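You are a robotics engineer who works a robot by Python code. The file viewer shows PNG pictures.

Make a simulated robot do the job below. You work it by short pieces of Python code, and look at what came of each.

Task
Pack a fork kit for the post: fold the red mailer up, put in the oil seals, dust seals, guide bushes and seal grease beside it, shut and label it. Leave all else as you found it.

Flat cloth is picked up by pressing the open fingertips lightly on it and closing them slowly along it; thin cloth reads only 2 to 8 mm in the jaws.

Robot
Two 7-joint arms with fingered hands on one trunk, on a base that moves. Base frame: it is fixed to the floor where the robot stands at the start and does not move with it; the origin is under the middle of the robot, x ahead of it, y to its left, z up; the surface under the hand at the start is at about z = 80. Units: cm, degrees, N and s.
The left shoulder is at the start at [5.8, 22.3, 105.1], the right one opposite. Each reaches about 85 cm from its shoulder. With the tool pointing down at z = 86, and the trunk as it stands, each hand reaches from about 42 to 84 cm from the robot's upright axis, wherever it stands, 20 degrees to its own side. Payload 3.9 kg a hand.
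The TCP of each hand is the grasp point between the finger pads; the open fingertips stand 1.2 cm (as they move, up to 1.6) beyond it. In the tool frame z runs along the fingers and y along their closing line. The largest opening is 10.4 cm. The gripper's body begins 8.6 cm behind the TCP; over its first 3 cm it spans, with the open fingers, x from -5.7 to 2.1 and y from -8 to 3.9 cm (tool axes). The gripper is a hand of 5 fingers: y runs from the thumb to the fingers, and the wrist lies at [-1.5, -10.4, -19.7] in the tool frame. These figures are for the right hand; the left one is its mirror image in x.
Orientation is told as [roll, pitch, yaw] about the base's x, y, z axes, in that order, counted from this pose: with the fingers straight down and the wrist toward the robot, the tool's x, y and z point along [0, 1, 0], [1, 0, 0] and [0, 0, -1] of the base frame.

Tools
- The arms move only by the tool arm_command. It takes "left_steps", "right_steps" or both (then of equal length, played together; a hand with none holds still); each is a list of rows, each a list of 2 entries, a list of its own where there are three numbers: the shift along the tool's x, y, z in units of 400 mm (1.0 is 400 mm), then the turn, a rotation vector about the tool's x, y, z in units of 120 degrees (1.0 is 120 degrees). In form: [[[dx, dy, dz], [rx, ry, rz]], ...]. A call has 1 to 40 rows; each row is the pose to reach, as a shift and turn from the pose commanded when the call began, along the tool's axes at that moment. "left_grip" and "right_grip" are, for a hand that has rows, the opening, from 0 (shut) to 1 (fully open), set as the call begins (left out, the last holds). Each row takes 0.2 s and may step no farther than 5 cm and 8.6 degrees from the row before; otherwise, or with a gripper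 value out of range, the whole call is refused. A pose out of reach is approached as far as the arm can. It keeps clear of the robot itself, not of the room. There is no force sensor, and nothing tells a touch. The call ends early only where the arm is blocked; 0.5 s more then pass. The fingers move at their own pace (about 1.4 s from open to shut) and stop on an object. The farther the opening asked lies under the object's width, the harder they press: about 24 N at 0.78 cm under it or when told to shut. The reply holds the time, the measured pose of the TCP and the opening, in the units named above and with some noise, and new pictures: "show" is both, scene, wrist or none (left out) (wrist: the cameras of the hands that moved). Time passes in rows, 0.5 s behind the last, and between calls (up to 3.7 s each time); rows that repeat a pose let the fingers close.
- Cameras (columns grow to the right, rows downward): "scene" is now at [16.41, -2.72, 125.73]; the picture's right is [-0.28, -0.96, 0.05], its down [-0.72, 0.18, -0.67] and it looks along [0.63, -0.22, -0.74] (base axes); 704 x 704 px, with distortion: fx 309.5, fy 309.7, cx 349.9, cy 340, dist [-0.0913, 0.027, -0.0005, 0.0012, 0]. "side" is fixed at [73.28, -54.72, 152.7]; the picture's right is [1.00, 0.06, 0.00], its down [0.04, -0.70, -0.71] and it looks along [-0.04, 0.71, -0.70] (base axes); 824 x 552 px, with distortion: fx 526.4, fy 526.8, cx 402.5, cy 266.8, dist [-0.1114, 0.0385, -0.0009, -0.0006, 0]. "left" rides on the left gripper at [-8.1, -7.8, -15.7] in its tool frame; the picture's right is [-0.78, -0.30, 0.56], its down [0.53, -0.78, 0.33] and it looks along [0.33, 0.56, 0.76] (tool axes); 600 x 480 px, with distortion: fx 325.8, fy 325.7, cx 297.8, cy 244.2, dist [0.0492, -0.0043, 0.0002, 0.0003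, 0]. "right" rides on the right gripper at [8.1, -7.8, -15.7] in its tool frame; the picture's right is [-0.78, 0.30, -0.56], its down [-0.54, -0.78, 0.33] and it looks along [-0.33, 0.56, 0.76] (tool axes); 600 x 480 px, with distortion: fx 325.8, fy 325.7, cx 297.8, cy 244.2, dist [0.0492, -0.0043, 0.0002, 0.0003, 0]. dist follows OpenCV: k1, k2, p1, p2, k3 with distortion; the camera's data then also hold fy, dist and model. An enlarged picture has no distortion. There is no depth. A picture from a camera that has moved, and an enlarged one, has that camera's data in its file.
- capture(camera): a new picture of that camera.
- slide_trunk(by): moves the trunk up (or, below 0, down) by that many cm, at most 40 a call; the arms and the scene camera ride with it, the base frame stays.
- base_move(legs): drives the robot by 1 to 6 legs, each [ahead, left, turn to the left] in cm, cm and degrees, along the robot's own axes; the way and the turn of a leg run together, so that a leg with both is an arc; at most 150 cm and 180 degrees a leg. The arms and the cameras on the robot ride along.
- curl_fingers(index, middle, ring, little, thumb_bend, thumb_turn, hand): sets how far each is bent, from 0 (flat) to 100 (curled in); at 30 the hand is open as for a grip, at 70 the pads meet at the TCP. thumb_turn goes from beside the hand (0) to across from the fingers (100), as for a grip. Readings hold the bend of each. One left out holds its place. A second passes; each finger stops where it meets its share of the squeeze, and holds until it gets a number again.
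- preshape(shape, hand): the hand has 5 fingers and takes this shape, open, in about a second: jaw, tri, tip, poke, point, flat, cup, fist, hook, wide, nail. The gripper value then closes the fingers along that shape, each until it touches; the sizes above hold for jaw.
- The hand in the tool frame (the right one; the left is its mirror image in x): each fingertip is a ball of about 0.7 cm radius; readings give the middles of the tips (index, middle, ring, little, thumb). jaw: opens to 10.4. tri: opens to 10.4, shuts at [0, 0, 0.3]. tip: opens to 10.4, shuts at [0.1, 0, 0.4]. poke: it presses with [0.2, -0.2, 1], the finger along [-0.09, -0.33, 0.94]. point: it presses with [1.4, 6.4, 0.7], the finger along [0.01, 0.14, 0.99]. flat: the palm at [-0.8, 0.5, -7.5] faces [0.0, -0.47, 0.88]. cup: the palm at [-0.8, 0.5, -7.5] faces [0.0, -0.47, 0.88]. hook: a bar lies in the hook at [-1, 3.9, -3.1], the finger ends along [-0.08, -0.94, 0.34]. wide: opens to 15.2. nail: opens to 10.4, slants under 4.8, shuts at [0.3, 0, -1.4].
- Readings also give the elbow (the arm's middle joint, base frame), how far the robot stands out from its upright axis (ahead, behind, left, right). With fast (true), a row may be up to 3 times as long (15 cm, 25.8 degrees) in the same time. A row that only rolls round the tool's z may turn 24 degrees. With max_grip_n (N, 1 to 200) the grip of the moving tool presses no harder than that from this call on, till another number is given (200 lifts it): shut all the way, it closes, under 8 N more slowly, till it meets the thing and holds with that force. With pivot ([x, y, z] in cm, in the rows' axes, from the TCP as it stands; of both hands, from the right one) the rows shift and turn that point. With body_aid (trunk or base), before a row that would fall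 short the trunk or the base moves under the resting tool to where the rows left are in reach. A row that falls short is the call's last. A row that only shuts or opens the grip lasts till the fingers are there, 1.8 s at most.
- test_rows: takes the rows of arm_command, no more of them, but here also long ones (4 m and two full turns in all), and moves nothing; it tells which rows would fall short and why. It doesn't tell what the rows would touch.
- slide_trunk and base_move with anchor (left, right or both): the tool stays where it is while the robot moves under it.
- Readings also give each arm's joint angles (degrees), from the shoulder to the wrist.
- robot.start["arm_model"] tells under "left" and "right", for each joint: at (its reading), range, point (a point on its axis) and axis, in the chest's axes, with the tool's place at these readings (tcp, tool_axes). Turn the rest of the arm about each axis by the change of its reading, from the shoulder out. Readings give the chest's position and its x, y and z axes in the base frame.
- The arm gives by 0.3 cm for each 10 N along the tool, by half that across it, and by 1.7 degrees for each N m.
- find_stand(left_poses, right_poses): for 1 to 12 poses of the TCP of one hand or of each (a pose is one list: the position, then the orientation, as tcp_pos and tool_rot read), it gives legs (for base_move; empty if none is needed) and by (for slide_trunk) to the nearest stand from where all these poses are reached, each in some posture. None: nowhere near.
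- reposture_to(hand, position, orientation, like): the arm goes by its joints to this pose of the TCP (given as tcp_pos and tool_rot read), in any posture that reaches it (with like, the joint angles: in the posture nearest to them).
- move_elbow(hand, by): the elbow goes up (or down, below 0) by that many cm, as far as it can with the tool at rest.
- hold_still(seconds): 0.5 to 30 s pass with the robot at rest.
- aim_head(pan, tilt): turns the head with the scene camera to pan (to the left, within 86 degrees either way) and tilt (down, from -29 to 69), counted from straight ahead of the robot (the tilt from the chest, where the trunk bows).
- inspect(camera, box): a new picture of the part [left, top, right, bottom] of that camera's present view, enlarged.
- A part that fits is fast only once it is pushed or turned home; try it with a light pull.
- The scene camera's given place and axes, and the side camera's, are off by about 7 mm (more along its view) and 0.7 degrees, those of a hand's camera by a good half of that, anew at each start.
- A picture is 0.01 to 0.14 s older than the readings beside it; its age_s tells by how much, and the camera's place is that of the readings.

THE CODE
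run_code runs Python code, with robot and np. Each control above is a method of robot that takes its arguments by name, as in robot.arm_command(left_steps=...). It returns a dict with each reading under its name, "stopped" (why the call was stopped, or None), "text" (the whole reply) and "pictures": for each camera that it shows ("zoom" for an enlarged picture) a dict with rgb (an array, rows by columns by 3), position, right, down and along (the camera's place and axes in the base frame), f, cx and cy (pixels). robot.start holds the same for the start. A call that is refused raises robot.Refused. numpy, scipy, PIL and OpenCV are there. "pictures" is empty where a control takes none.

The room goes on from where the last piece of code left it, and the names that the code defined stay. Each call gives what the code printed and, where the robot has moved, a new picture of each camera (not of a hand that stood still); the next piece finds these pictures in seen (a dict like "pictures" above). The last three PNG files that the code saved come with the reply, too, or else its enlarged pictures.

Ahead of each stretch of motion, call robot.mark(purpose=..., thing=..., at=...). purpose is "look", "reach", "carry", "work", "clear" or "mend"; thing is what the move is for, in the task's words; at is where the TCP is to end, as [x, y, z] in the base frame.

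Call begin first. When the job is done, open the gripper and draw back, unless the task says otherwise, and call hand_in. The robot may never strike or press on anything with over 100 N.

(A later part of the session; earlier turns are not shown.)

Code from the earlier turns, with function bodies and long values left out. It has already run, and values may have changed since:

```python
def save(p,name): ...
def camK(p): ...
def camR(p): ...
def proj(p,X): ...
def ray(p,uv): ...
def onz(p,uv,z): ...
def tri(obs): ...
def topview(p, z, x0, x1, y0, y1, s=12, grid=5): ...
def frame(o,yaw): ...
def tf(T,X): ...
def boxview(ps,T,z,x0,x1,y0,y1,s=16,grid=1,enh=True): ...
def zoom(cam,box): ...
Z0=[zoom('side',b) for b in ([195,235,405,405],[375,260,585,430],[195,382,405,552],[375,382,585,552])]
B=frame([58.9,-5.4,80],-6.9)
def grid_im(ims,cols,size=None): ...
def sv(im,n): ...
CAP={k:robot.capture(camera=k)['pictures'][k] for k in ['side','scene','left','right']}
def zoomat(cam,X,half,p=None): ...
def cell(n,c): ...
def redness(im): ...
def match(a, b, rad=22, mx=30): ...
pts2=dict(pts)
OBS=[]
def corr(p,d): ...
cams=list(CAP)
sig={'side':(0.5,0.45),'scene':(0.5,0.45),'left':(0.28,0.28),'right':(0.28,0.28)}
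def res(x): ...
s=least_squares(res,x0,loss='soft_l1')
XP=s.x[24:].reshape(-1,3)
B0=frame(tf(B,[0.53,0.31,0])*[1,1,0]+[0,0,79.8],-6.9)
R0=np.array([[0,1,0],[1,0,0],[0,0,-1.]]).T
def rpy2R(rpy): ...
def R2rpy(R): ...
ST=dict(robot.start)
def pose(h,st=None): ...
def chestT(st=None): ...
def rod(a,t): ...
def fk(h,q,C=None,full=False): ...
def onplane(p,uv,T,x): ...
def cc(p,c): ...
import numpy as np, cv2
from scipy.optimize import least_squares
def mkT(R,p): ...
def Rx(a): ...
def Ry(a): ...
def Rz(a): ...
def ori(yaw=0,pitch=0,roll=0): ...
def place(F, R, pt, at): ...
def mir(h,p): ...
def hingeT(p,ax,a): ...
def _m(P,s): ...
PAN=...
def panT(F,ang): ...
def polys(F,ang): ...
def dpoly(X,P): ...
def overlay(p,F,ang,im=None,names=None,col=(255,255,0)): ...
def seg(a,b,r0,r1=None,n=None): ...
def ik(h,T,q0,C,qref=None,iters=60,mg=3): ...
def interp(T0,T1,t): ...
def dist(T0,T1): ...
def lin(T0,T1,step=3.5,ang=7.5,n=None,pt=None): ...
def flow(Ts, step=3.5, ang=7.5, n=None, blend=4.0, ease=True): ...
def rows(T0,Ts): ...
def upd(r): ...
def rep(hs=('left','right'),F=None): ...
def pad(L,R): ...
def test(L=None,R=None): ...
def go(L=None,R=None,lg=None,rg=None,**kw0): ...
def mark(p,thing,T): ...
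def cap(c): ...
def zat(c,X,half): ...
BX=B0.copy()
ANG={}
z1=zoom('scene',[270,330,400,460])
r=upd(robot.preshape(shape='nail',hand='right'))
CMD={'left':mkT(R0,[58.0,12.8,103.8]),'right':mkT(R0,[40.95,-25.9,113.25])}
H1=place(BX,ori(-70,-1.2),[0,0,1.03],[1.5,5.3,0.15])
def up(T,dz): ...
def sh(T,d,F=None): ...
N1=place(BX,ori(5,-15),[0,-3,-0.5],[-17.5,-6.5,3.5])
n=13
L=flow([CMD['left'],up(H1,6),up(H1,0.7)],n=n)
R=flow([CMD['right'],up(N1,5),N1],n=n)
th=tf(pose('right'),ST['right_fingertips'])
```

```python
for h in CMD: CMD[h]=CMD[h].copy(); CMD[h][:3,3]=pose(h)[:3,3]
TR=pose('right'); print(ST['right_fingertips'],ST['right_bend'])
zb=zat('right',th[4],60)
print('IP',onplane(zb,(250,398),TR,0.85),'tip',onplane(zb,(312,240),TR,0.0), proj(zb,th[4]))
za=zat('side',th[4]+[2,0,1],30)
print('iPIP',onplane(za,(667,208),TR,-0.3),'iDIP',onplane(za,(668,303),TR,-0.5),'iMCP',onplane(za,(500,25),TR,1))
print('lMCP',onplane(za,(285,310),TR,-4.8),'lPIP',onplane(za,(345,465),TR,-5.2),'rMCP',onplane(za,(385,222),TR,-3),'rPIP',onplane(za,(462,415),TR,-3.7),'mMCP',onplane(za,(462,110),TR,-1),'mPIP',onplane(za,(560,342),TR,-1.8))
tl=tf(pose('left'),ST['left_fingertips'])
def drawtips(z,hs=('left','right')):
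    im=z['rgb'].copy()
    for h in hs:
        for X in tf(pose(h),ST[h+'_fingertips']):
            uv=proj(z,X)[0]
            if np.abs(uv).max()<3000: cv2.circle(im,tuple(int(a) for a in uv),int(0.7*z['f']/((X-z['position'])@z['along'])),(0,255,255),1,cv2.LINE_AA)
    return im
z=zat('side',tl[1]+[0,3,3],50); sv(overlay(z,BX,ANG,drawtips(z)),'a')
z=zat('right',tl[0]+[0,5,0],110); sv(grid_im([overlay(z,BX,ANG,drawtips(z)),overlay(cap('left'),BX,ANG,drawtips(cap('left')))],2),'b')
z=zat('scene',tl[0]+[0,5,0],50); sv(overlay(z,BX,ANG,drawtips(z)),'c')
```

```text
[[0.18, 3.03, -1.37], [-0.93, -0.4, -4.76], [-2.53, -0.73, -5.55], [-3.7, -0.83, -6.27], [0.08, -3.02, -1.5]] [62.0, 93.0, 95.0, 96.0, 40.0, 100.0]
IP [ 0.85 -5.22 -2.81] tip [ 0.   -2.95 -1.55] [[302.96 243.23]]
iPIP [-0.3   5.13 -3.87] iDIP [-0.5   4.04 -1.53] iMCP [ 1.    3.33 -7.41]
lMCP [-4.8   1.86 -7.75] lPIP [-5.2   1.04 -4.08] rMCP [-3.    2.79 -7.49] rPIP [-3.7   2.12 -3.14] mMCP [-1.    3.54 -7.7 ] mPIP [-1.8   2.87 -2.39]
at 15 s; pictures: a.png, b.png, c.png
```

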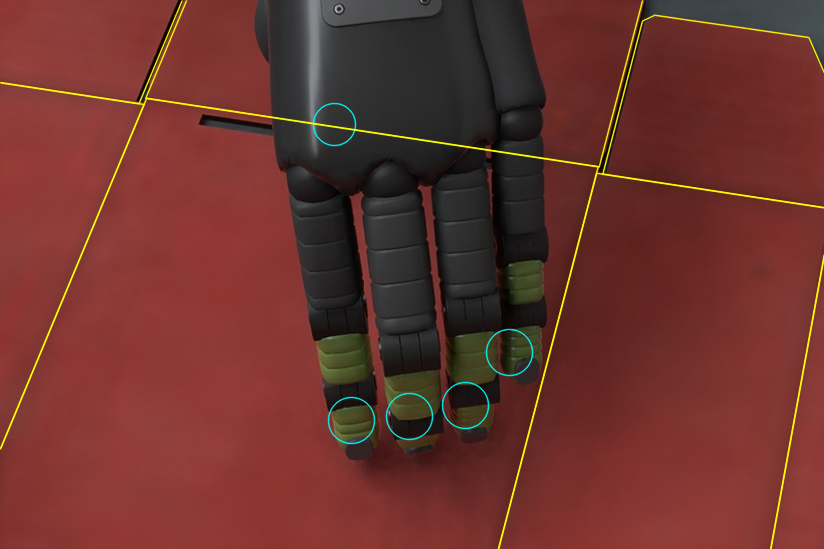

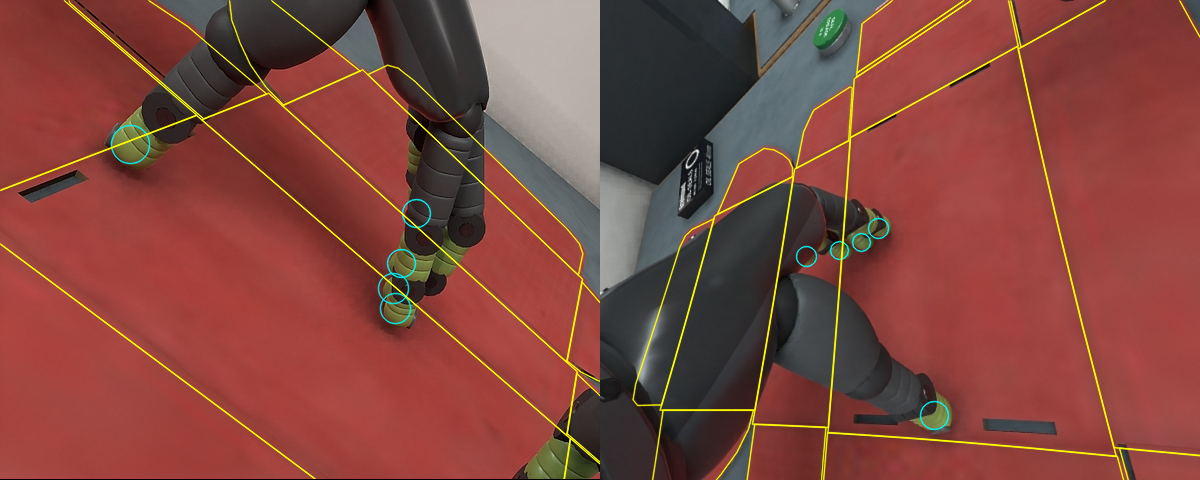

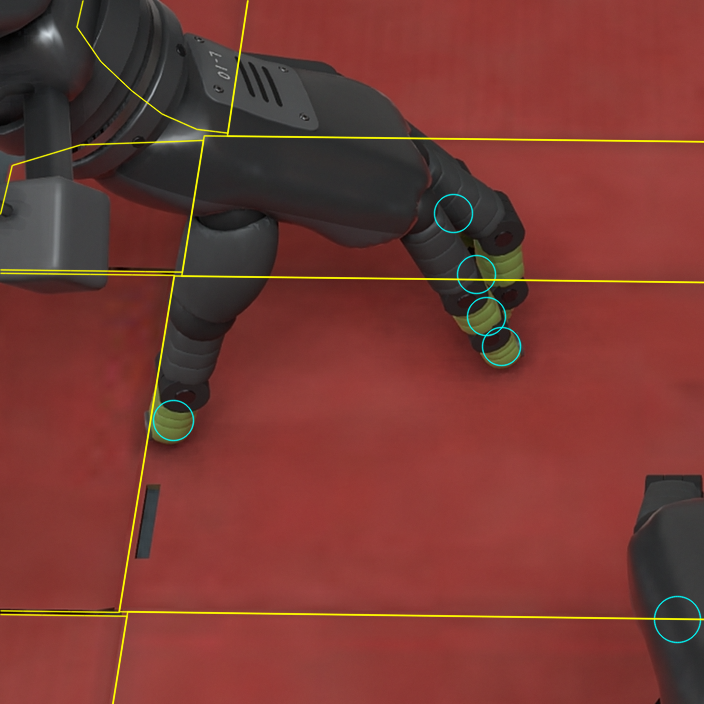

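```python
TH=np.array([0.08,-3.02,-1.5]); RN=ori(3,-10)
def thumb(u,v,z,R=None): return place(BX,RN if R is None else R,TH,[u,v,z])
t0=np.array(ST['left_fingertips'])
mark('reach','red mailer front wall',thumb(-16.8,-6.3,0.85))
L=flow([CMD['left'],up(H1,-0.4)],n=5); R=flow([CMD['right'],thumb(-16.8,-6.3,1.6),thumb(-16.8,-6.3,0.85)],n=5)
go(L,R); rep(); print(np.array(ST['left_fingertips'])-t0, ST['right_fingertips'])
th=tf(pose('right'),ST['right_fingertips'])
sv(drawtips(zat('right',th[4],40)),'a'); sv(zat('left',th[4],40)['rgb'],'b')
```

```text
left tcp [61.69 -0.09 81.26] box [1.6  5.3  1.46] rpy [ -0.1  -1.7 -69.8] dev [ 0.11 -0.02  0.68] 0.5 deg open 10.19 jaw
   q [64.2, -1.4, -37.3, 31.9, 65.9, -68.7, -63.9] tips(box) [[3.04, -0.39, 1.32], [4.69, 0.19, 1.16], [6.32, 0.59, 1.62], [7.51, 1.44, 3.46], [-0.42, 10.95, 1.18]]
right tcp [45.21 -9.79 79.8 ] box [-13.59  -6.31   0.  ] rpy [  0.  -10.1   3.1] dev [-0.03 -0.1   0.1 ] 0.1 deg open 4.45 nail
   q [47.5, 34.6, -77.5, 115.1, 4.6, -83.5, 81.5] tips(box) [[-10.86, -5.98, 1.88], [-14.77, -7.31, 4.62], [-15.15, -8.93, 5.34], [-15.31, -10.11, 6.03], [-16.83, -6.41, 0.95]]
[[ 0.    0.    0.  ]
 [ 0.    0.    0.  ]
 [ 0.    0.    0.  ]
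 [ 0.    0.    0.  ]
 [ 0.16 -0.1  -0.07]] [[0.18, 3.03, -1.37], [-0.93, -0.4, -4.76], [-2.53, -0.73, -5.55], [-3.7, -0.83, -6.27], [0.08, -3.02, -1.5]]
at 17 s; pictures: scene, right, left, side, a.png, b.png
```

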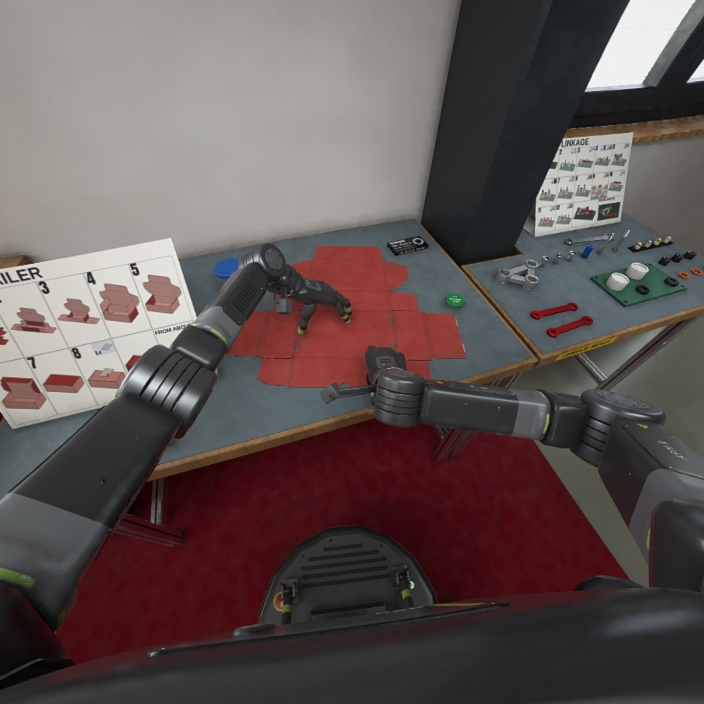

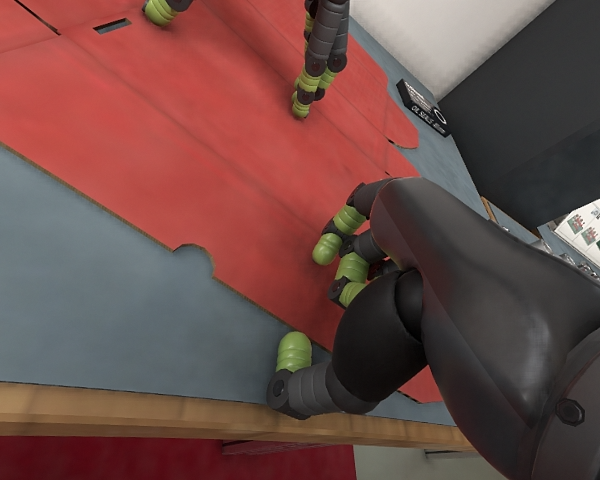

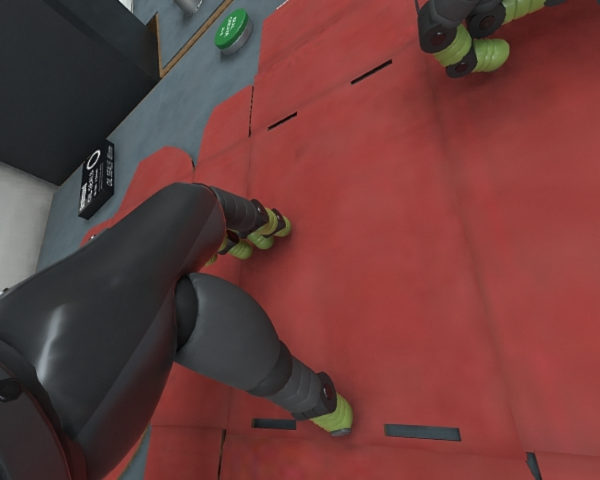

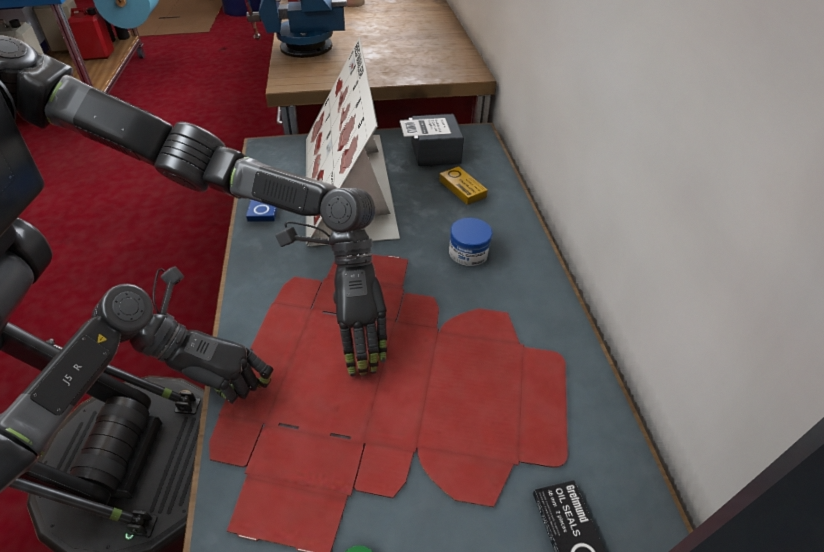

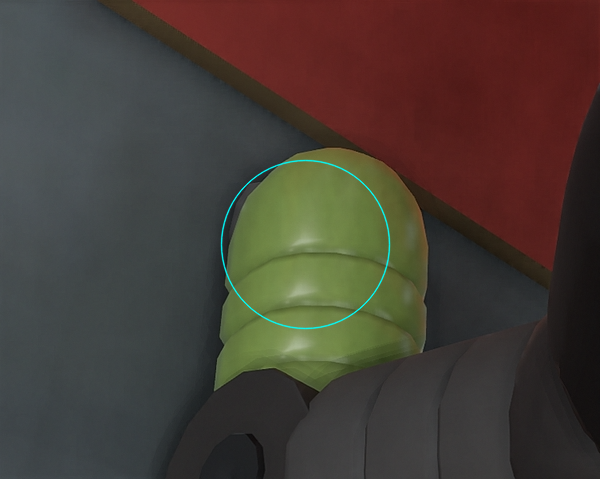

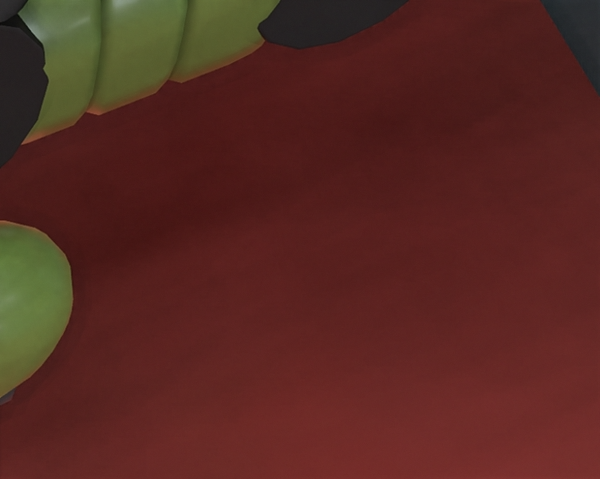

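```python
CAP2={k:robot.capture(camera=k)['pictures'][k] for k in ['scene','left','right']}
SIDE0=[boxview(Z0,B,0,u-2,u+2,v-2,v+2,s=30,grid=0,enh=False) for n,(u,v) in pts2.items()]
TEMPL={n:redness(i) for n,i in zip(pts2,SIDE0)}
OB2=[]
for n,X,o in OBS:
    u,v=pts2[n]; oo=[(c,CAP[c],uv) for c,uv in o]
    for c in CAP2:
        pc=cc(CAP2[c],c); uv=proj(pc,X)[0]; h,w=pc['rgb'].shape[:2]
        if 15<uv[0]<w-15 and 15<uv[1]<h-15:
            z=cc(zoomat(c,X,45 if c=='scene' else 70,pc),c)
            m=match(TEMPL[n],redness(boxview([z],B,0,u-2,u+2,v-2,v+2,s=30,grid=0,enh=False)))
            if m and m[2]<0.02: oo.append((c,CAP2[c],proj(pc,tf(B,[u-m[1]/30,v-m[0]/30,0]))[0]))
    OB2.append((n,X,oo))
print([(n,[c[:2] for c,p,_ in o if any(p is q for q in CAP2.values())]) for n,_,o in OB2])
def res2(x):
    r=[];cache={}
    for i,c in enumerate(cams): r+=list(x[6*i:6*i+3]/sig[c][0])+list(x[6*i+3:6*i+6]/sig[c][1])
    ex={id(p):j for j,p in enumerate([CAP['left'],CAP['right'],CAP['scene'],CAP2['left'],CAP2['right'],CAP2['scene']])}
    e=x[24:60].reshape(6,6); r+=list((e/np.array([.03,.03,.03,.06,.06,.06])).ravel())
    for k,(n,X,o) in enumerate(OB2):
        Y=x[60+3*k:63+3*k]
        for c,p,uv in o:
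            if id(p) not in cache:
                i=cams.index(c); cache[id(p)]=corr(p,x[6*i:6*i+6]+(e[ex[id(p)]] if id(p) in ex else 0))
            r+=list((proj(cache[id(p)],Y)[0]-uv)/0.25)
    return np.array(r)
s2=least_squares(res2,np.r_[s.x[:24],np.zeros(36),s.x[24:]],loss='soft_l1',max_nfev=25)
print(s2.x[:24].reshape(4,6),np.abs(res2(s2.x)[60:]).mean()); print(s2.x[24:60].reshape(6,6))
XP2=s2.x[60:].reshape(-1,3); print('mean shift',(XP2-XP).mean(0)); print([(n,round(y[2],2)) for (n,_,_),y in zip(OB2,XP2)])
sv(grid_im([zoom('right',[270,70,350,134])['rgb'],zoom('left',[215,0,600,120])['rgb']],1),'a')
```

```text
[('notch', ['sc', 'ri']), ('RflapF', ['sc']), ('RtabF', ['sc']), ('LflapB', []), ('LflapF', []), ('earRF', []), ('earLF', ['sc']), ('earRB', ['sc', 'le']), ('earLB', []), ('lidR', ['sc', 'le', 'ri']), ('lidL', []), ('tuckR', ['sc', 'le', 'ri']), ('tuckL', ['sc']), ('lidRc', ['sc', 'le', 'ri']), ('lidLc', ['sc']), ('RsideF', ['sc']), ('LsideB', ['sc']), ('bwR', ['sc', 'le']), ('bwL', []), ('slotRB1', ['sc', 'le']), ('slotRB2', ['sc', 'le']), ('slotRF1', ['sc', 'le']), ('slotRF2', ['le']), ('slotLB1', []), ('slotLB2', []), ('slotLF1', []), ('slotLF2', []), ('LtabB', []), ('RflapB', ['sc', 'le']), ('LsideF', ['sc']), ('earRF2', ['sc']), ('earLF2', []), ('earRB2', ['sc', 'le'])]
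[[ 0.12 -0.38  1.09 -0.14  0.19  0.71]
 [-0.29 -0.24  0.35 -0.14  0.16 -0.01]
 [ 0.07 -0.04 -0.14  0.13 -0.01 -0.09]
 [-0.37  0.02 -0.18 -0.45 -0.06 -0.22]] 0.19254416083959985
[[ 0.01  0.01  0.    0.01 -0.04 -0.02]
 [ 0.02  0.    0.01  0.02 -0.02 -0.02]
 [ 0.   -0.01  0.   -0.03 -0.01 -0.  ]
 [-0.01 -0.01 -0.   -0.01  0.03  0.01]
 [-0.02 -0.   -0.01 -0.04  0.02  0.01]
 [-0.    0.01 -0.    0.03  0.01  0.  ]]
mean shift [-0.26  0.3   0.4 ]
[('notch', np.float64(80.41)), ('RflapF', np.float64(80.35)), ('RtabF', np.float64(80.37)), ('LflapB', np.float64(80.41)), ('LflapF', np.float64(80.42)), ('earRF', np.float64(80.33)), ('earLF', np.float64(80.4)), ('earRB', np.float64(80.32)), ('earLB', np.float64(80.4)), ('lidR', np.float64(80.31)), ('lidL', np.float64(80.38)), ('tuckR', np.float64(80.29)), ('tuckL', np.float64(80.39)), ('lidRc', np.float64(80.25)), ('lidLc', np.float64(80.31)), ('RsideF', np.float64(80.28)), ('LsideB', np.float64(80.35)), ('bwR', np.float64(80.26)), ('bwL', np.float64(80.36)), ('slotRB1', np.float64(80.33)), ('slotRB2', np.float64(80.31)), ('slotRF1', np.float64(80.33)), ('slotRF2', np.float64(80.34)), ('slotLB1', np.float64(80.38)), ('slotLB2', np.float64(80.33)), ('slotLF1', np.float64(80.39)), ('slotLF2', np.float64(80.35)), ('LtabB', np.float64(80.42)), ('RflapB', np.float64(80.27)), ('LsideF', np.float64(80.37)), ('earRF2', np.float64(80.34)), ('earLF2', np.float64(80.38)), ('earRB2', np.float64(80.31))]
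at 17 s; pictures: a.png
```

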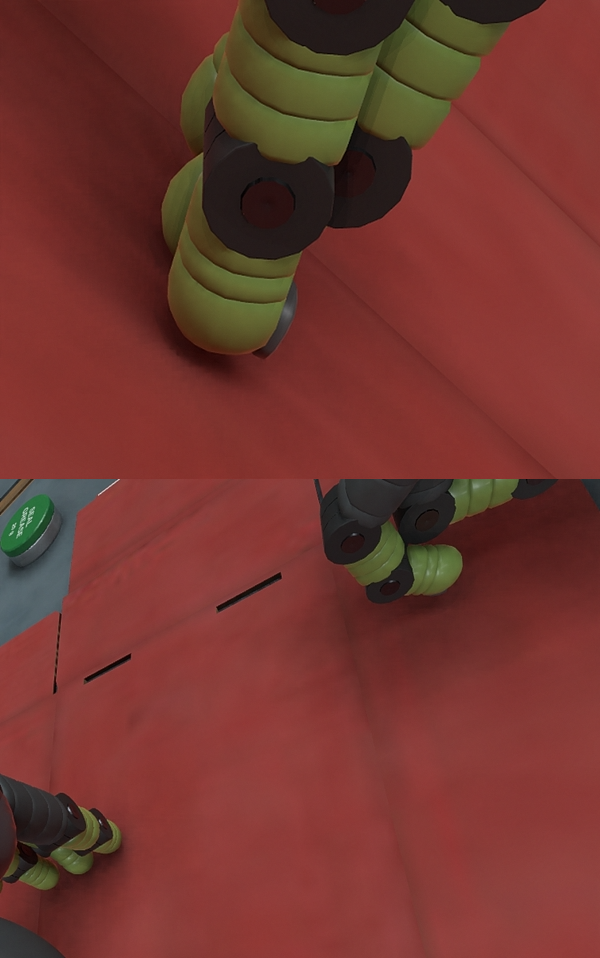

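```python
CORR={c:s2.x[6*i:6*i+6].copy() for i,c in enumerate(cams)}
BX=B0.copy(); BX[:3,3]=[59.2,-4.86,80.12]; B0=BX.copy(); ZT=80.12
upd(robot.hold_still(seconds=0.5)) if False else None
rep()
th=tf(pose('right'),ST['right_fingertips'])
z=zat('right',th[4],45); a=overlay(z,BX,ANG,drawtips(z))
z=zat('right',tf(pose('left'),ST['left_fingertips'])[0],35); b=drawtips(z)
z=zat('left',th[0],45); c=drawtips(z)
z=zat('left',tf(pose('left'),ST['left_fingertips'])[4],45); d=drawtips(z)
sv(grid_im([a,b,c,d],2),'a')
```

```text
left tcp [61.69 -0.09 81.26] box [1.9  5.03 1.14] rpy [ -0.1  -1.7 -69.8] dev [ 0.11 -0.02  0.68] 0.5 deg open 10.19 jaw
   q [64.2, -1.4, -37.3, 31.9, 65.9, -68.7, -63.9] tips(box) [[3.34, -0.65, 1.0], [4.98, -0.08, 0.84], [6.61, 0.33, 1.3], [7.81, 1.17, 3.14], [-0.12, 10.69, 0.86]]
right tcp [45.21 -9.79 79.8 ] box [-13.3   -6.58  -0.32] rpy [  0.  -10.1   3.1] dev [-0.03 -0.1   0.1 ] 0.1 deg open 4.45 nail
   q [47.5, 34.6, -77.5, 115.1, 4.6, -83.5, 81.5] tips(box) [[-10.57, -6.25, 1.56], [-14.47, -7.57, 4.3], [-14.85, -9.19, 5.02], [-15.01, -10.37, 5.71], [-16.53, -6.67, 0.63]]
at 17 s; pictures: a.png
```

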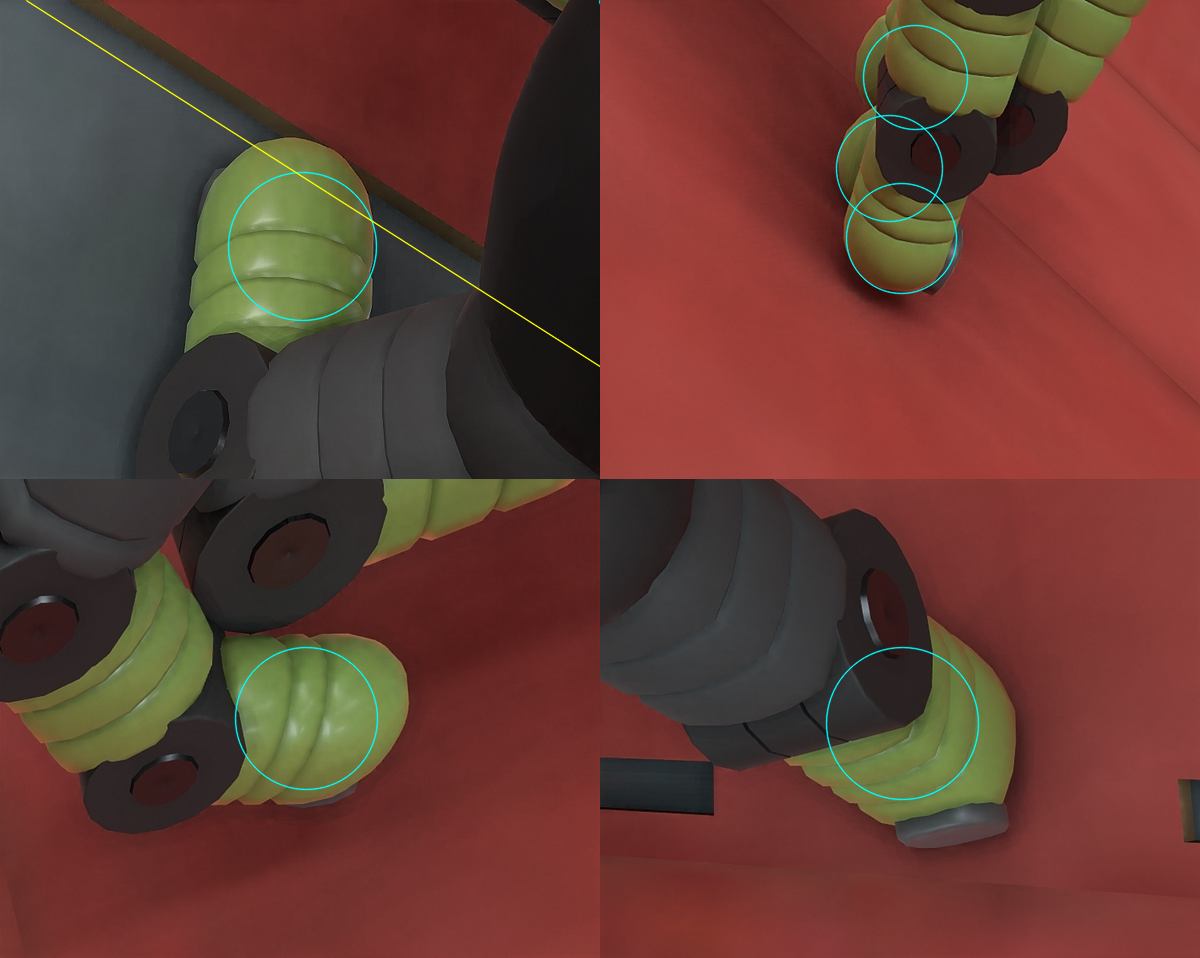

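```python
sh_=[]
for n in ['RflapF','earRB','lidR','lidL','LflapB','notch','slotRF1','tuckL']:
    u,v=pts2[n]; z=zoomat('side',tf(B,[u,v,0]),45,CAP['side'])
    m=match(TEMPL[n],redness(boxview([z],B,0,u-2,u+2,v-2,v+2,s=30,grid=0,enh=False))); print(n,m and (round(-m[1]/30,2),round(-m[0]/30,2),round(m[2],3)))
tr=tf(pose('right'),ST['right_fingertips']); tl=tf(pose('left'),ST['left_fingertips'])
TIPOBS=[('right',zoomat('right',tr[4],45,cap('right')),(286,222),tr[4]),('right',zoomat('right',tl[0],35,cap('right')),(302,240),tl[0]),
('left',zoomat('left',tr[0],45,cap('left')),(336,226),tr[0]),('left',zoomat('left',tl[4],45,cap('left')),(328,255),tl[4])]
zs=[zoomat('scene',tl[0],12,cap('scene')),zoomat('scene',tl[4],12,cap('scene')),zoomat('side',tl[0],12,cap('side')),zoomat('right',tr[0],45,cap('right')),zoomat('right',tl[4],35,cap('right')),zoomat('left',tl[0],45,cap('left'))]
cs=['scene','scene','side','right','right','left']
ims=[drawtips(cc(z,c)) for z,c in zip(zs,cs)]
for z,c,X in zip(zs,cs,[tl[0],tl[4],tl[0],tr[0],tl[4],tl[0]]): print(c,proj(cc(z,c),X))
sv(grid_im(ims[:2],2),'a'); sv(ims[2],'b'); sv(grid_im(ims[3:],3),'c')
```

```text
RflapF (np.float64(0.01), np.float64(-0.01), np.float32(0.002))
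earRB (np.float64(0.03), np.float64(0.03), np.float32(0.004))
lidR (np.float64(0.02), np.float64(0.0), np.float32(0.003))
lidL (np.float64(0.03), np.float64(-0.0), np.float32(0.001))
LflapB (np.float64(0.03), np.float64(0.01), np.float32(0.004))
notch None
slotRF1 (np.float64(0.03), np.float64(0.02), np.float32(0.009))
tuckL (np.float64(0.0), np.float64(-0.0), np.float32(0.001))
scene [[355.89 356.15]]
scene [[356.25 360.41]]
side [[424.27 284.29]]
right [[304.   242.78]]
right [[305.8   87.52]]
left [[302.26 242.97]]
at 17 s; pictures: a.png, b.png, c.png
```

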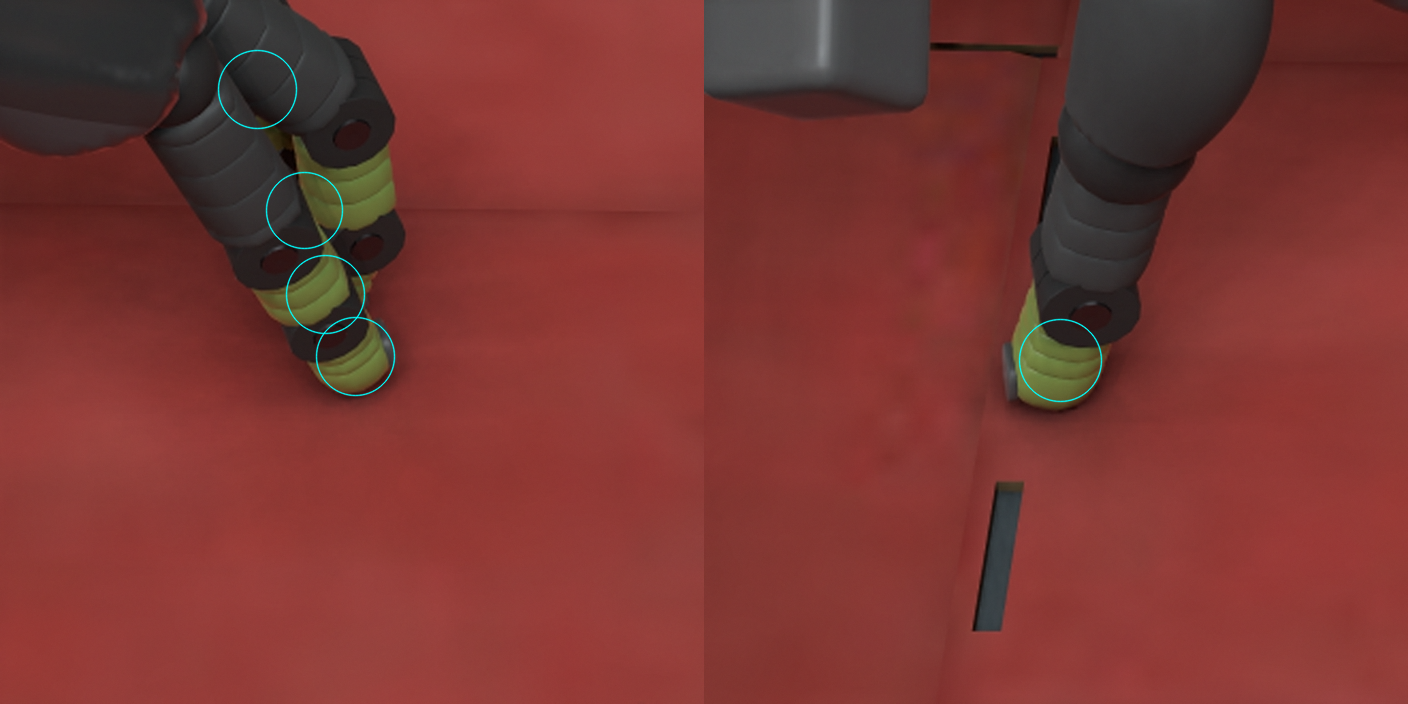

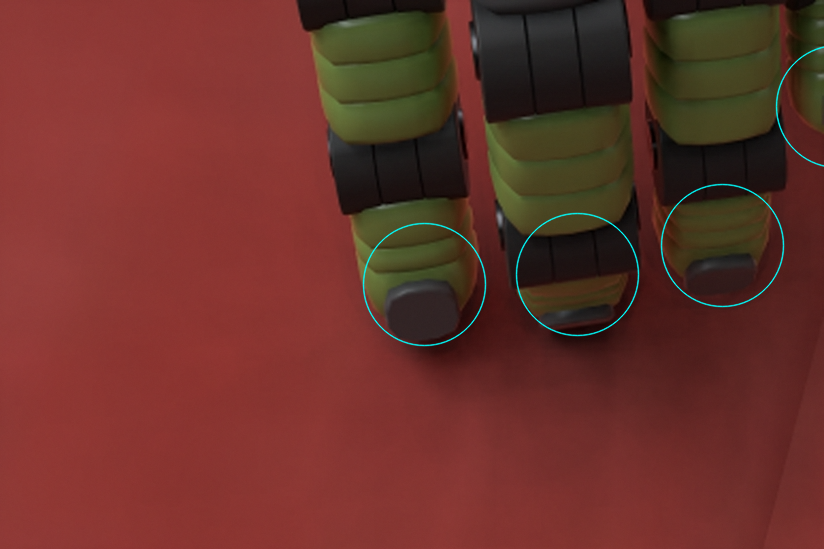

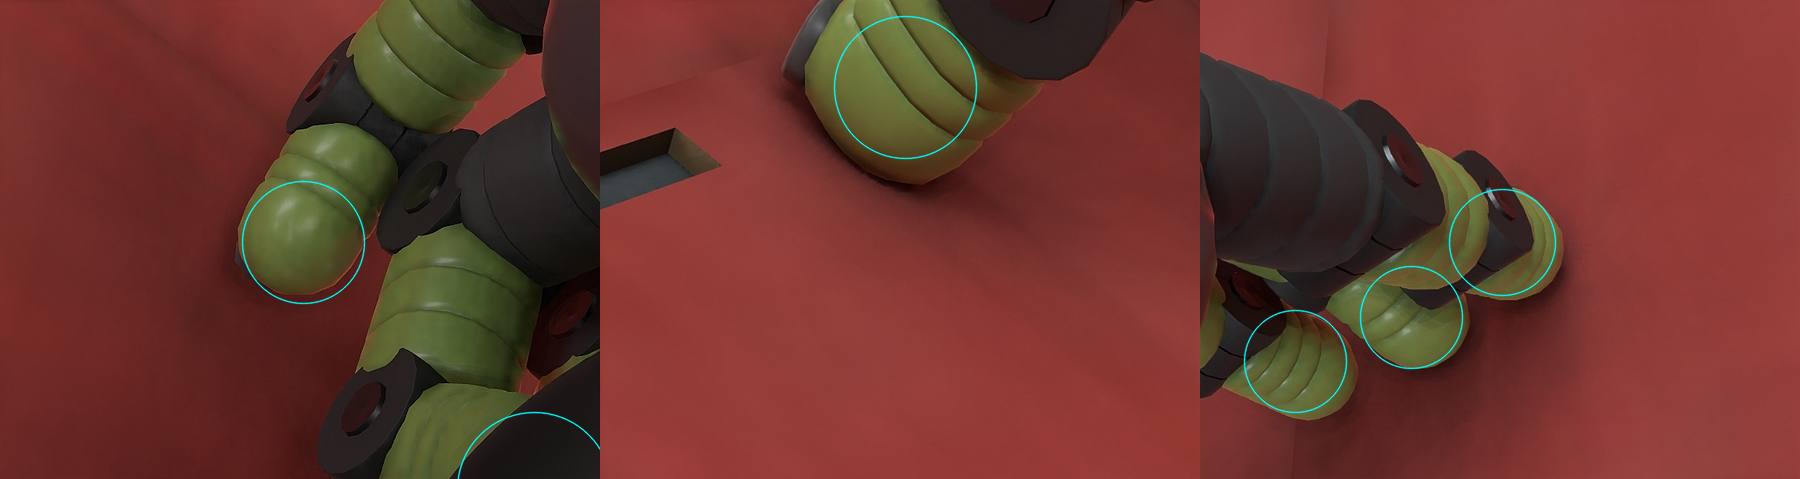

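```python
A_=XP-XP.mean(0); B_=XP2-XP2.mean(0); print('scale',np.sqrt((B_[:,:2]**2).sum()/(A_[:,:2]**2).sum()), 'rot',np.degrees(np.sum(A_[:,0]*B_[:,1]-A_[:,1]*B_[:,0])/np.sum(A_[:,:2]**2)))
ZT=80.03; BX[2,3]=ZT; B0=BX.copy(); ZM=0.13
mark('work','red mailer front wall',thumb(-15.4,-6.55,0.55))
go(R=flow([CMD['right'],thumb(-15.4,-6.55,0.55)],n=4)); rep(['right']); print(ST['right_fingertips'])
th=tf(pose('right'),ST['right_fingertips'])
z=zat('right',th[4],70); sv(grid_im([z['rgb'],overlay(z,BX,ANG,drawtips(z))],2),'a')
```

```text
scale 0.9894311485830948 rot 0.07901975494506205
right tcp [46.11 -9.83 79.94] box [-12.4   -6.51  -0.09] rpy [ 0.1 -9.8  3.4] dev [-0.23 -0.05  0.31] 0.5 deg open 4.59 nail
   q [48.1, 34.3, -76.8, 113.5, 6.0, -82.3, 80.4] tips(box) [[-9.66, -6.17, 1.78], [-13.54, -7.51, 4.53], [-13.91, -9.14, 5.25], [-14.06, -10.32, 5.94], [-15.72, -6.63, 0.8]]
[[0.18, 3.03, -1.37], [-0.93, -0.4, -4.76], [-2.53, -0.73, -5.55], [-3.7, -0.83, -6.27], [0.08, -3.12, -1.44]]
at 19 s; pictures: scene, right, side, a.png
```

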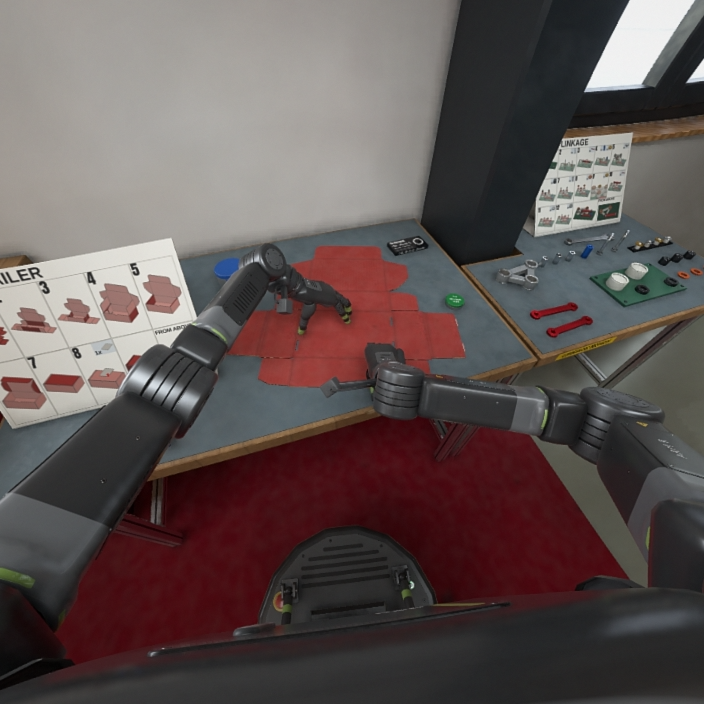

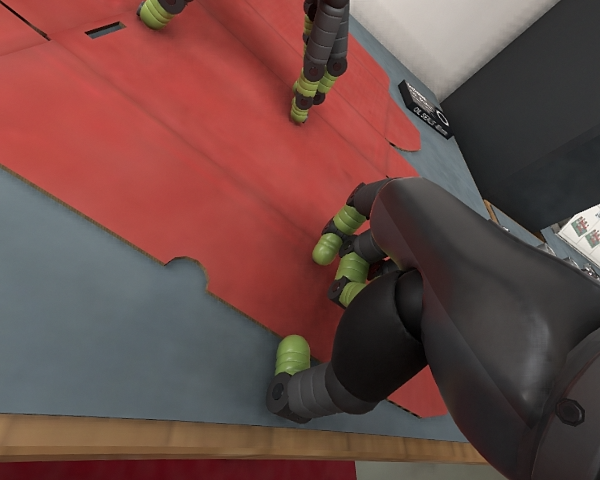

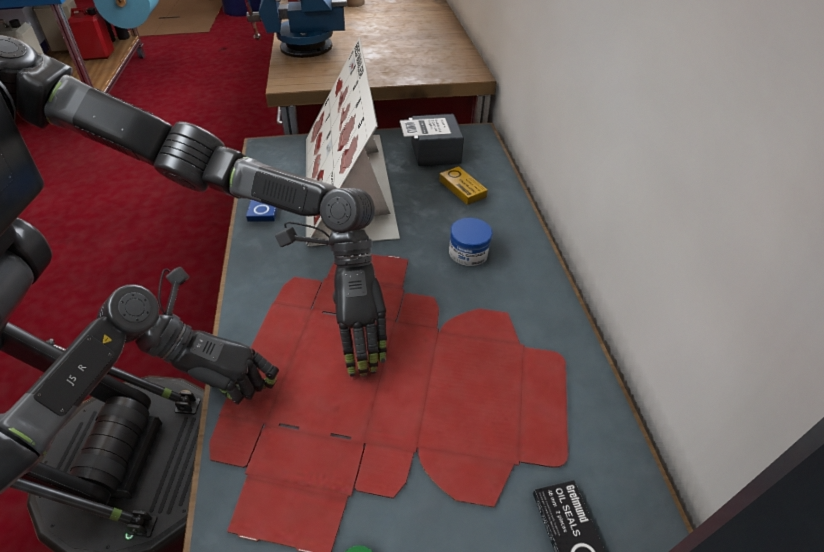

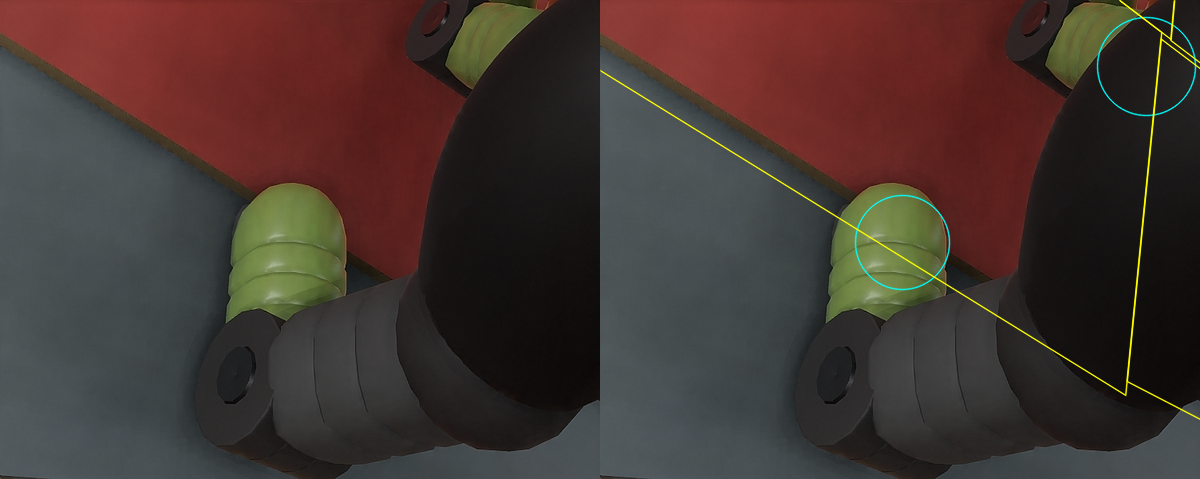

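```python
k_=0.9894
for n,(par,p,ax,poly) in list(PAN.items()):
    PAN[n]=(par,None if p is None else (p[0]*k_,p[1]*k_),ax,[(u*k_,v*k_) for u,v in poly])
def farc(a,c=0.3): 
    a=np.radians(a); return thumb(-7.57-(7.68-c)*np.cos(a)-0.47,-6.55,0.8+(7.68-c)*np.sin(a))
mark('work','red mailer front wall',farc(24))
go(R=[farc(a) for a in (1,3,6,10,15,20,24)]); rep(['right']); print(ST['right_fingertips'])
th=tf(pose('right'),ST['right_fingertips'])
z=zat('right',th[4],70); sv(grid_im([z['rgb'],overlay(cap('right'),BX,{'F':24})],2),'a')
```

```text
right tcp [46.93 -9.93 82.77] box [-11.57  -6.51   2.74] rpy [ -0.1 -10.1   3.2] dev [-0.02 -0.05 -0.11] 0.2 deg open 4.44 nail
   q [51.3, 34.6, -75.4, 115.5, 9.4, -84.9, 79.0] tips(box) [[-8.84, -6.17, 4.62], [-12.75, -7.5, 7.36], [-13.12, -9.12, 8.08], [-13.28, -10.3, 8.77], [-14.79, -6.56, 3.68]]
[[0.18, 3.03, -1.37], [-0.93, -0.4, -4.76], [-2.53, -0.73, -5.55], [-3.7, -0.83, -6.27], [0.12, -3.0, -1.49]]
at 21 s; pictures: scene, right, left, side, a.png
```

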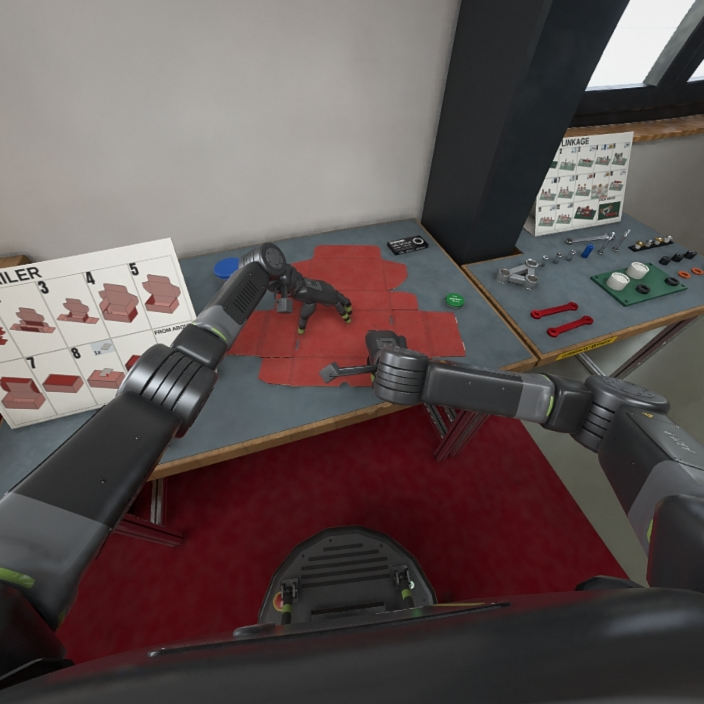

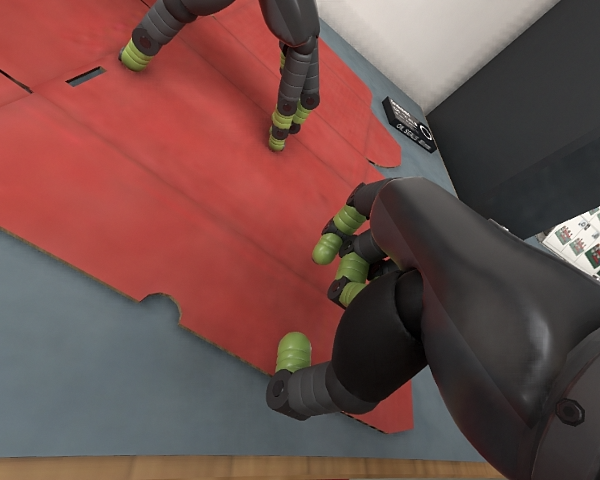

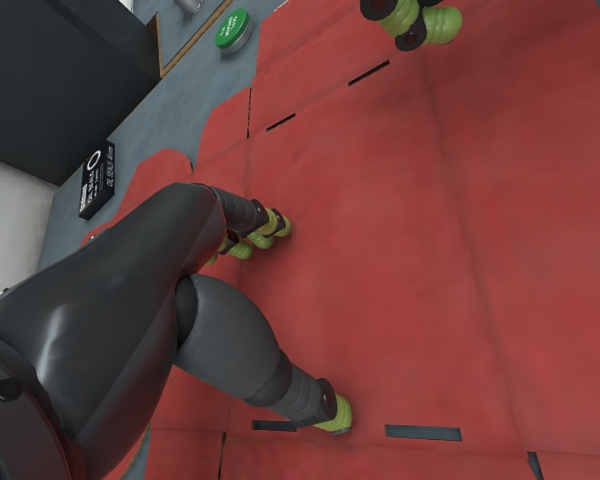

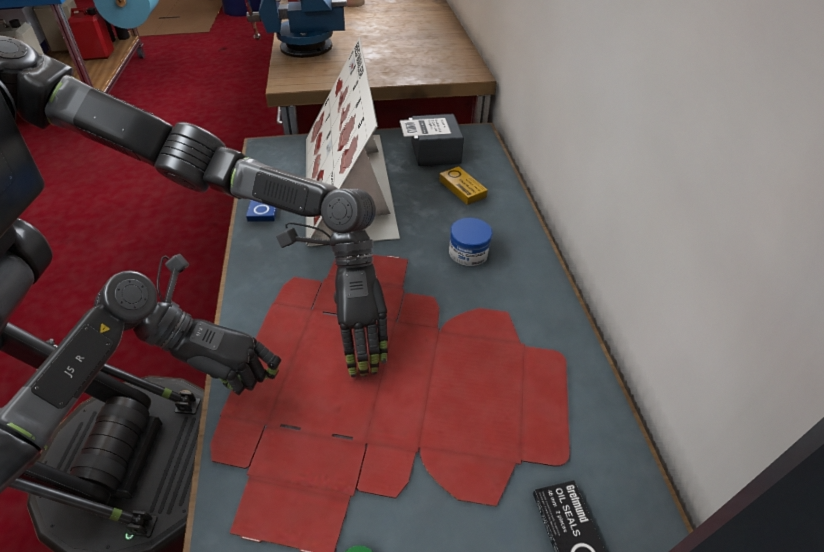

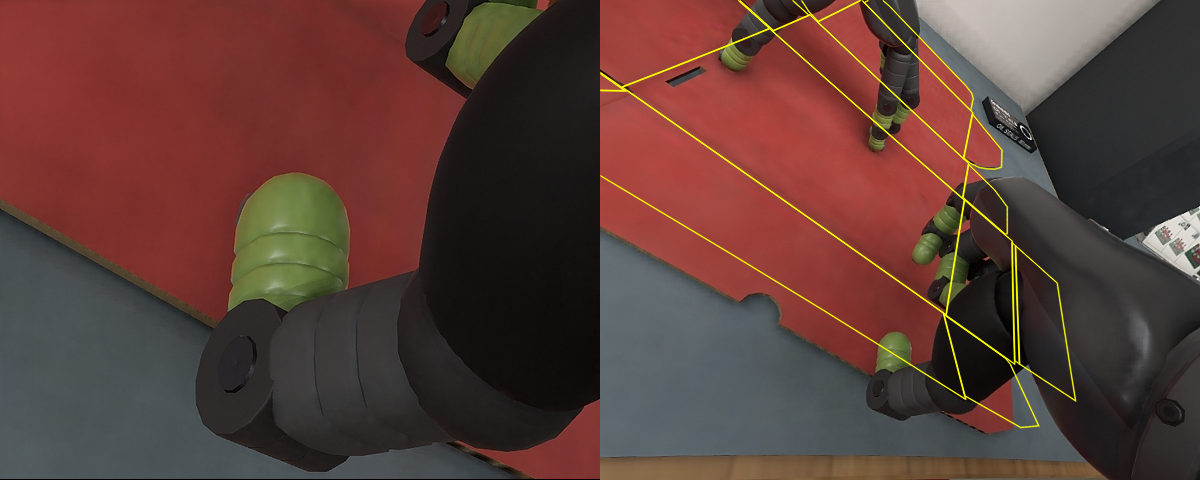

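```python
lib2=r'''
from scipy.ndimage import map_coordinates
def redf(im):
    f=cv2.GaussianBlur(im,(0,0),0.7).astype(float); return (f[...,0]-f[...,1])/(f[...,0]+f[...,1]+30), f
def edgepts(step=0.8,names=None):
    E=[]
    for n,(par,p,ax,poly) in PAN.items():
        if names and n not in names: continue
        P=np.array(poly)
        for i in range(len(P)):
            a,b=P[i],P[(i+1)%len(P)]; L=np.linalg.norm(b-a); k=max(1,int(L/step))
            for t in (np.arange(k)+0.5)/k:
                q=a+t*(b-a)
                if n=='F' and abs(q[1])<1.5: continue
                if n[0]=='I' and abs(q[1])>27.5 and 2.2<abs(q[0])<5.8: continue
                E.append((n,q,(b-a)/L))
    return E
def fitbox(pics,F,ang,free=(),pose_free=True,iters=5,rng=0.9,show=None,tie=None,verbose=True):
    ang=dict(ang); free=list(free); E=edgepts(); nm=np.array([e[0] for e in E]); Q=np.array([e[1] for e in E]); D=np.array([e[2] for e in E])
    RF=[redf(p['rgb']) for p in pics]
    def unpack(x):
        a=dict(ang); a.update({n:x[3+i] for i,n in enumerate(free)})
        return F@frame([x[0],x[1],0],x[2]),a
    def pts3(x,zz,idx,d=0):
        Fx,a=unpack(x); T=panT(Fx,a); X=np.zeros((len(idx),3))
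        for n in set(nm[idx]):
            m=nm[idx]==n; X[m]=tf(T[n],np.c_[Q[idx][m]+d*D[idx][m],zz[m]])
        return X
    x=np.r_[0,0,0,[ang.get(n,0) for n in free]].astype(float); x0=x.copy()
    for it in range(iters):
        Fx,a=unpack(x); T=panT(Fx,a); PL=polys(Fx,a); M=[]
        for p,(rd,f) in zip(pics,RF):
            h,w=rd.shape; mask=np.zeros((h,w),np.uint8)
            for n,P in PL.items():
                uv=proj(p,np.concatenate([np.linspace(P[i],P[(i+1)%len(P)],5) for i in range(len(P))]))
                if np.abs(uv).max()<6000: cv2.fillPoly(mask,[np.round(uv).astype(np.int32)],1)
            side={n:(p['position']-PL[n][0])@T[n][:3,2]>0 for n in PAN}
            zz=np.array([2*ZM if side[n] else 0 for n in nm]); idx=np.arange(len(E))
            X=pts3(x,zz,idx); uv=proj(p,X); t=proj(p,pts3(x,zz,idx,0.1))-uv; t/=np.linalg.norm(t,axis=1,keepdims=True)+1e-9
            nr=np.c_[t[:,1],-t[:,0]]; sc=p['f']/np.maximum((X-p['position'])@p['along'],1)
            def samp(im,U,o=0): return map_coordinates(im,[U[...,1],U[...,0]],order=o,mode='nearest')
            off=np.maximum(2.5,0.4*sc)[:,None]
            a1=samp(mask,uv+nr*off);a2=samp(mask,uv-nr*off); ok=(a1!=a2)&(uv[:,0]>4)&(uv[:,0]<w-5)&(uv[:,1]>4)&(uv[:,1]<h-5)
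            nr[a1>0]*=-1; rr=max(0.35,rng*0.6**it); I=[];U=[]
            for i in np.where(ok)[0]:
                R_=max(3,rr*sc[i]); s_=np.arange(-R_,R_+.1,0.5); L=uv[i]+np.outer(s_,nr[i]); v=samp(rd,L,1)
                c=np.where((v[:-1]>=0.22)&(v[1:]<0.22))[0]
                if len(c)==0: continue
                j=c[np.argmin(np.abs(s_[c]))]; e=uv[i]+nr[i]*(s_[j]+0.5*(v[j]-0.22)/(v[j]-v[j+1]))
                o=(e+nr[i]*max(3,0.45*sc[i]))[None]; col=np.array([samp(f[...,k],o)[0] for k in range(3)])
                if not((col[2]>col[0]+3 and col[2]>45) or col.min()>125): continue
                I.append(i);U.append(e)
            I=np.array(I,int)
            if len(I): M.append((p,I,np.array(U),nr[I],sc[I],zz[I]))
        def r(x):
            o=[((proj(p,pts3(x,zz,I))-U)*N).sum(1)/sc for p,I,U,N,sc,zz in M]
            return np.r_[np.concatenate(o)/0.06,(x-x0)[:3]*(0.3 if pose_free else 300),(x-x0)[3:]*0.03]
        s=least_squares(r,x,loss='cauchy',max_nfev=12); x=s.x
    Fx,a=unpack(x); cnt={n:int(sum((nm[I]==n).sum() for _,I,*_ in M)) for n in free}
    if verbose: print('fit o',Fx[:3,3],'yaw %.2f'%np.degrees(np.arctan2(Fx[1,0],Fx[0,0])),{n:(round(a[n],1),cnt[n]) for n in free},'med res %.3f'%(np.median(np.abs(s.fun))*0.06),'n',len(s.fun))
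    return Fx,{n:float(v) for n,v in a.items()}
def views(F=None,c=(6,0,4),hs=150,hc=115):
    F=BX if F is None else F
    return [zat('side',tf(F,c),hs),zat('scene',tf(F,c),hc)]
'''
open('lib2.py','w').write(lib2); exec(lib2)
V=views()+[cap('right')]
F_,A_=fitbox(V,BX,{},free=['F','eFR','eFL'])
sv(overlay(V[0],F_,A_),'a'); sv(overlay(V[2],F_,A_),'b'); rep(['left'])
```

```text
fit o [59.52 -4.98 80.03] yaw -6.23 {'F': (np.float64(2.5), 49), 'eFR': (np.float64(-1.0), 25), 'eFL': (np.float64(-0.2), 28)} med res 0.052 n 430
left tcp [61.76 -0.3  81.27] box [1.99 4.83 1.24] rpy [  0.1  -1.9 -69.9] dev [ 0.2  -0.22  0.69] 0.7 deg open 9.84 jaw
   q [64.5, -1.7, -37.3, 31.4, 66.0, -68.4, -64.2] tips(box) [[3.43, -0.86, 1.12], [5.05, -0.36, 1.02], [6.7, 0.12, 1.44], [7.89, 0.97, 3.28], [-0.03, 10.52, 0.98]]
at 21 s; pictures: a.png, b.png
```

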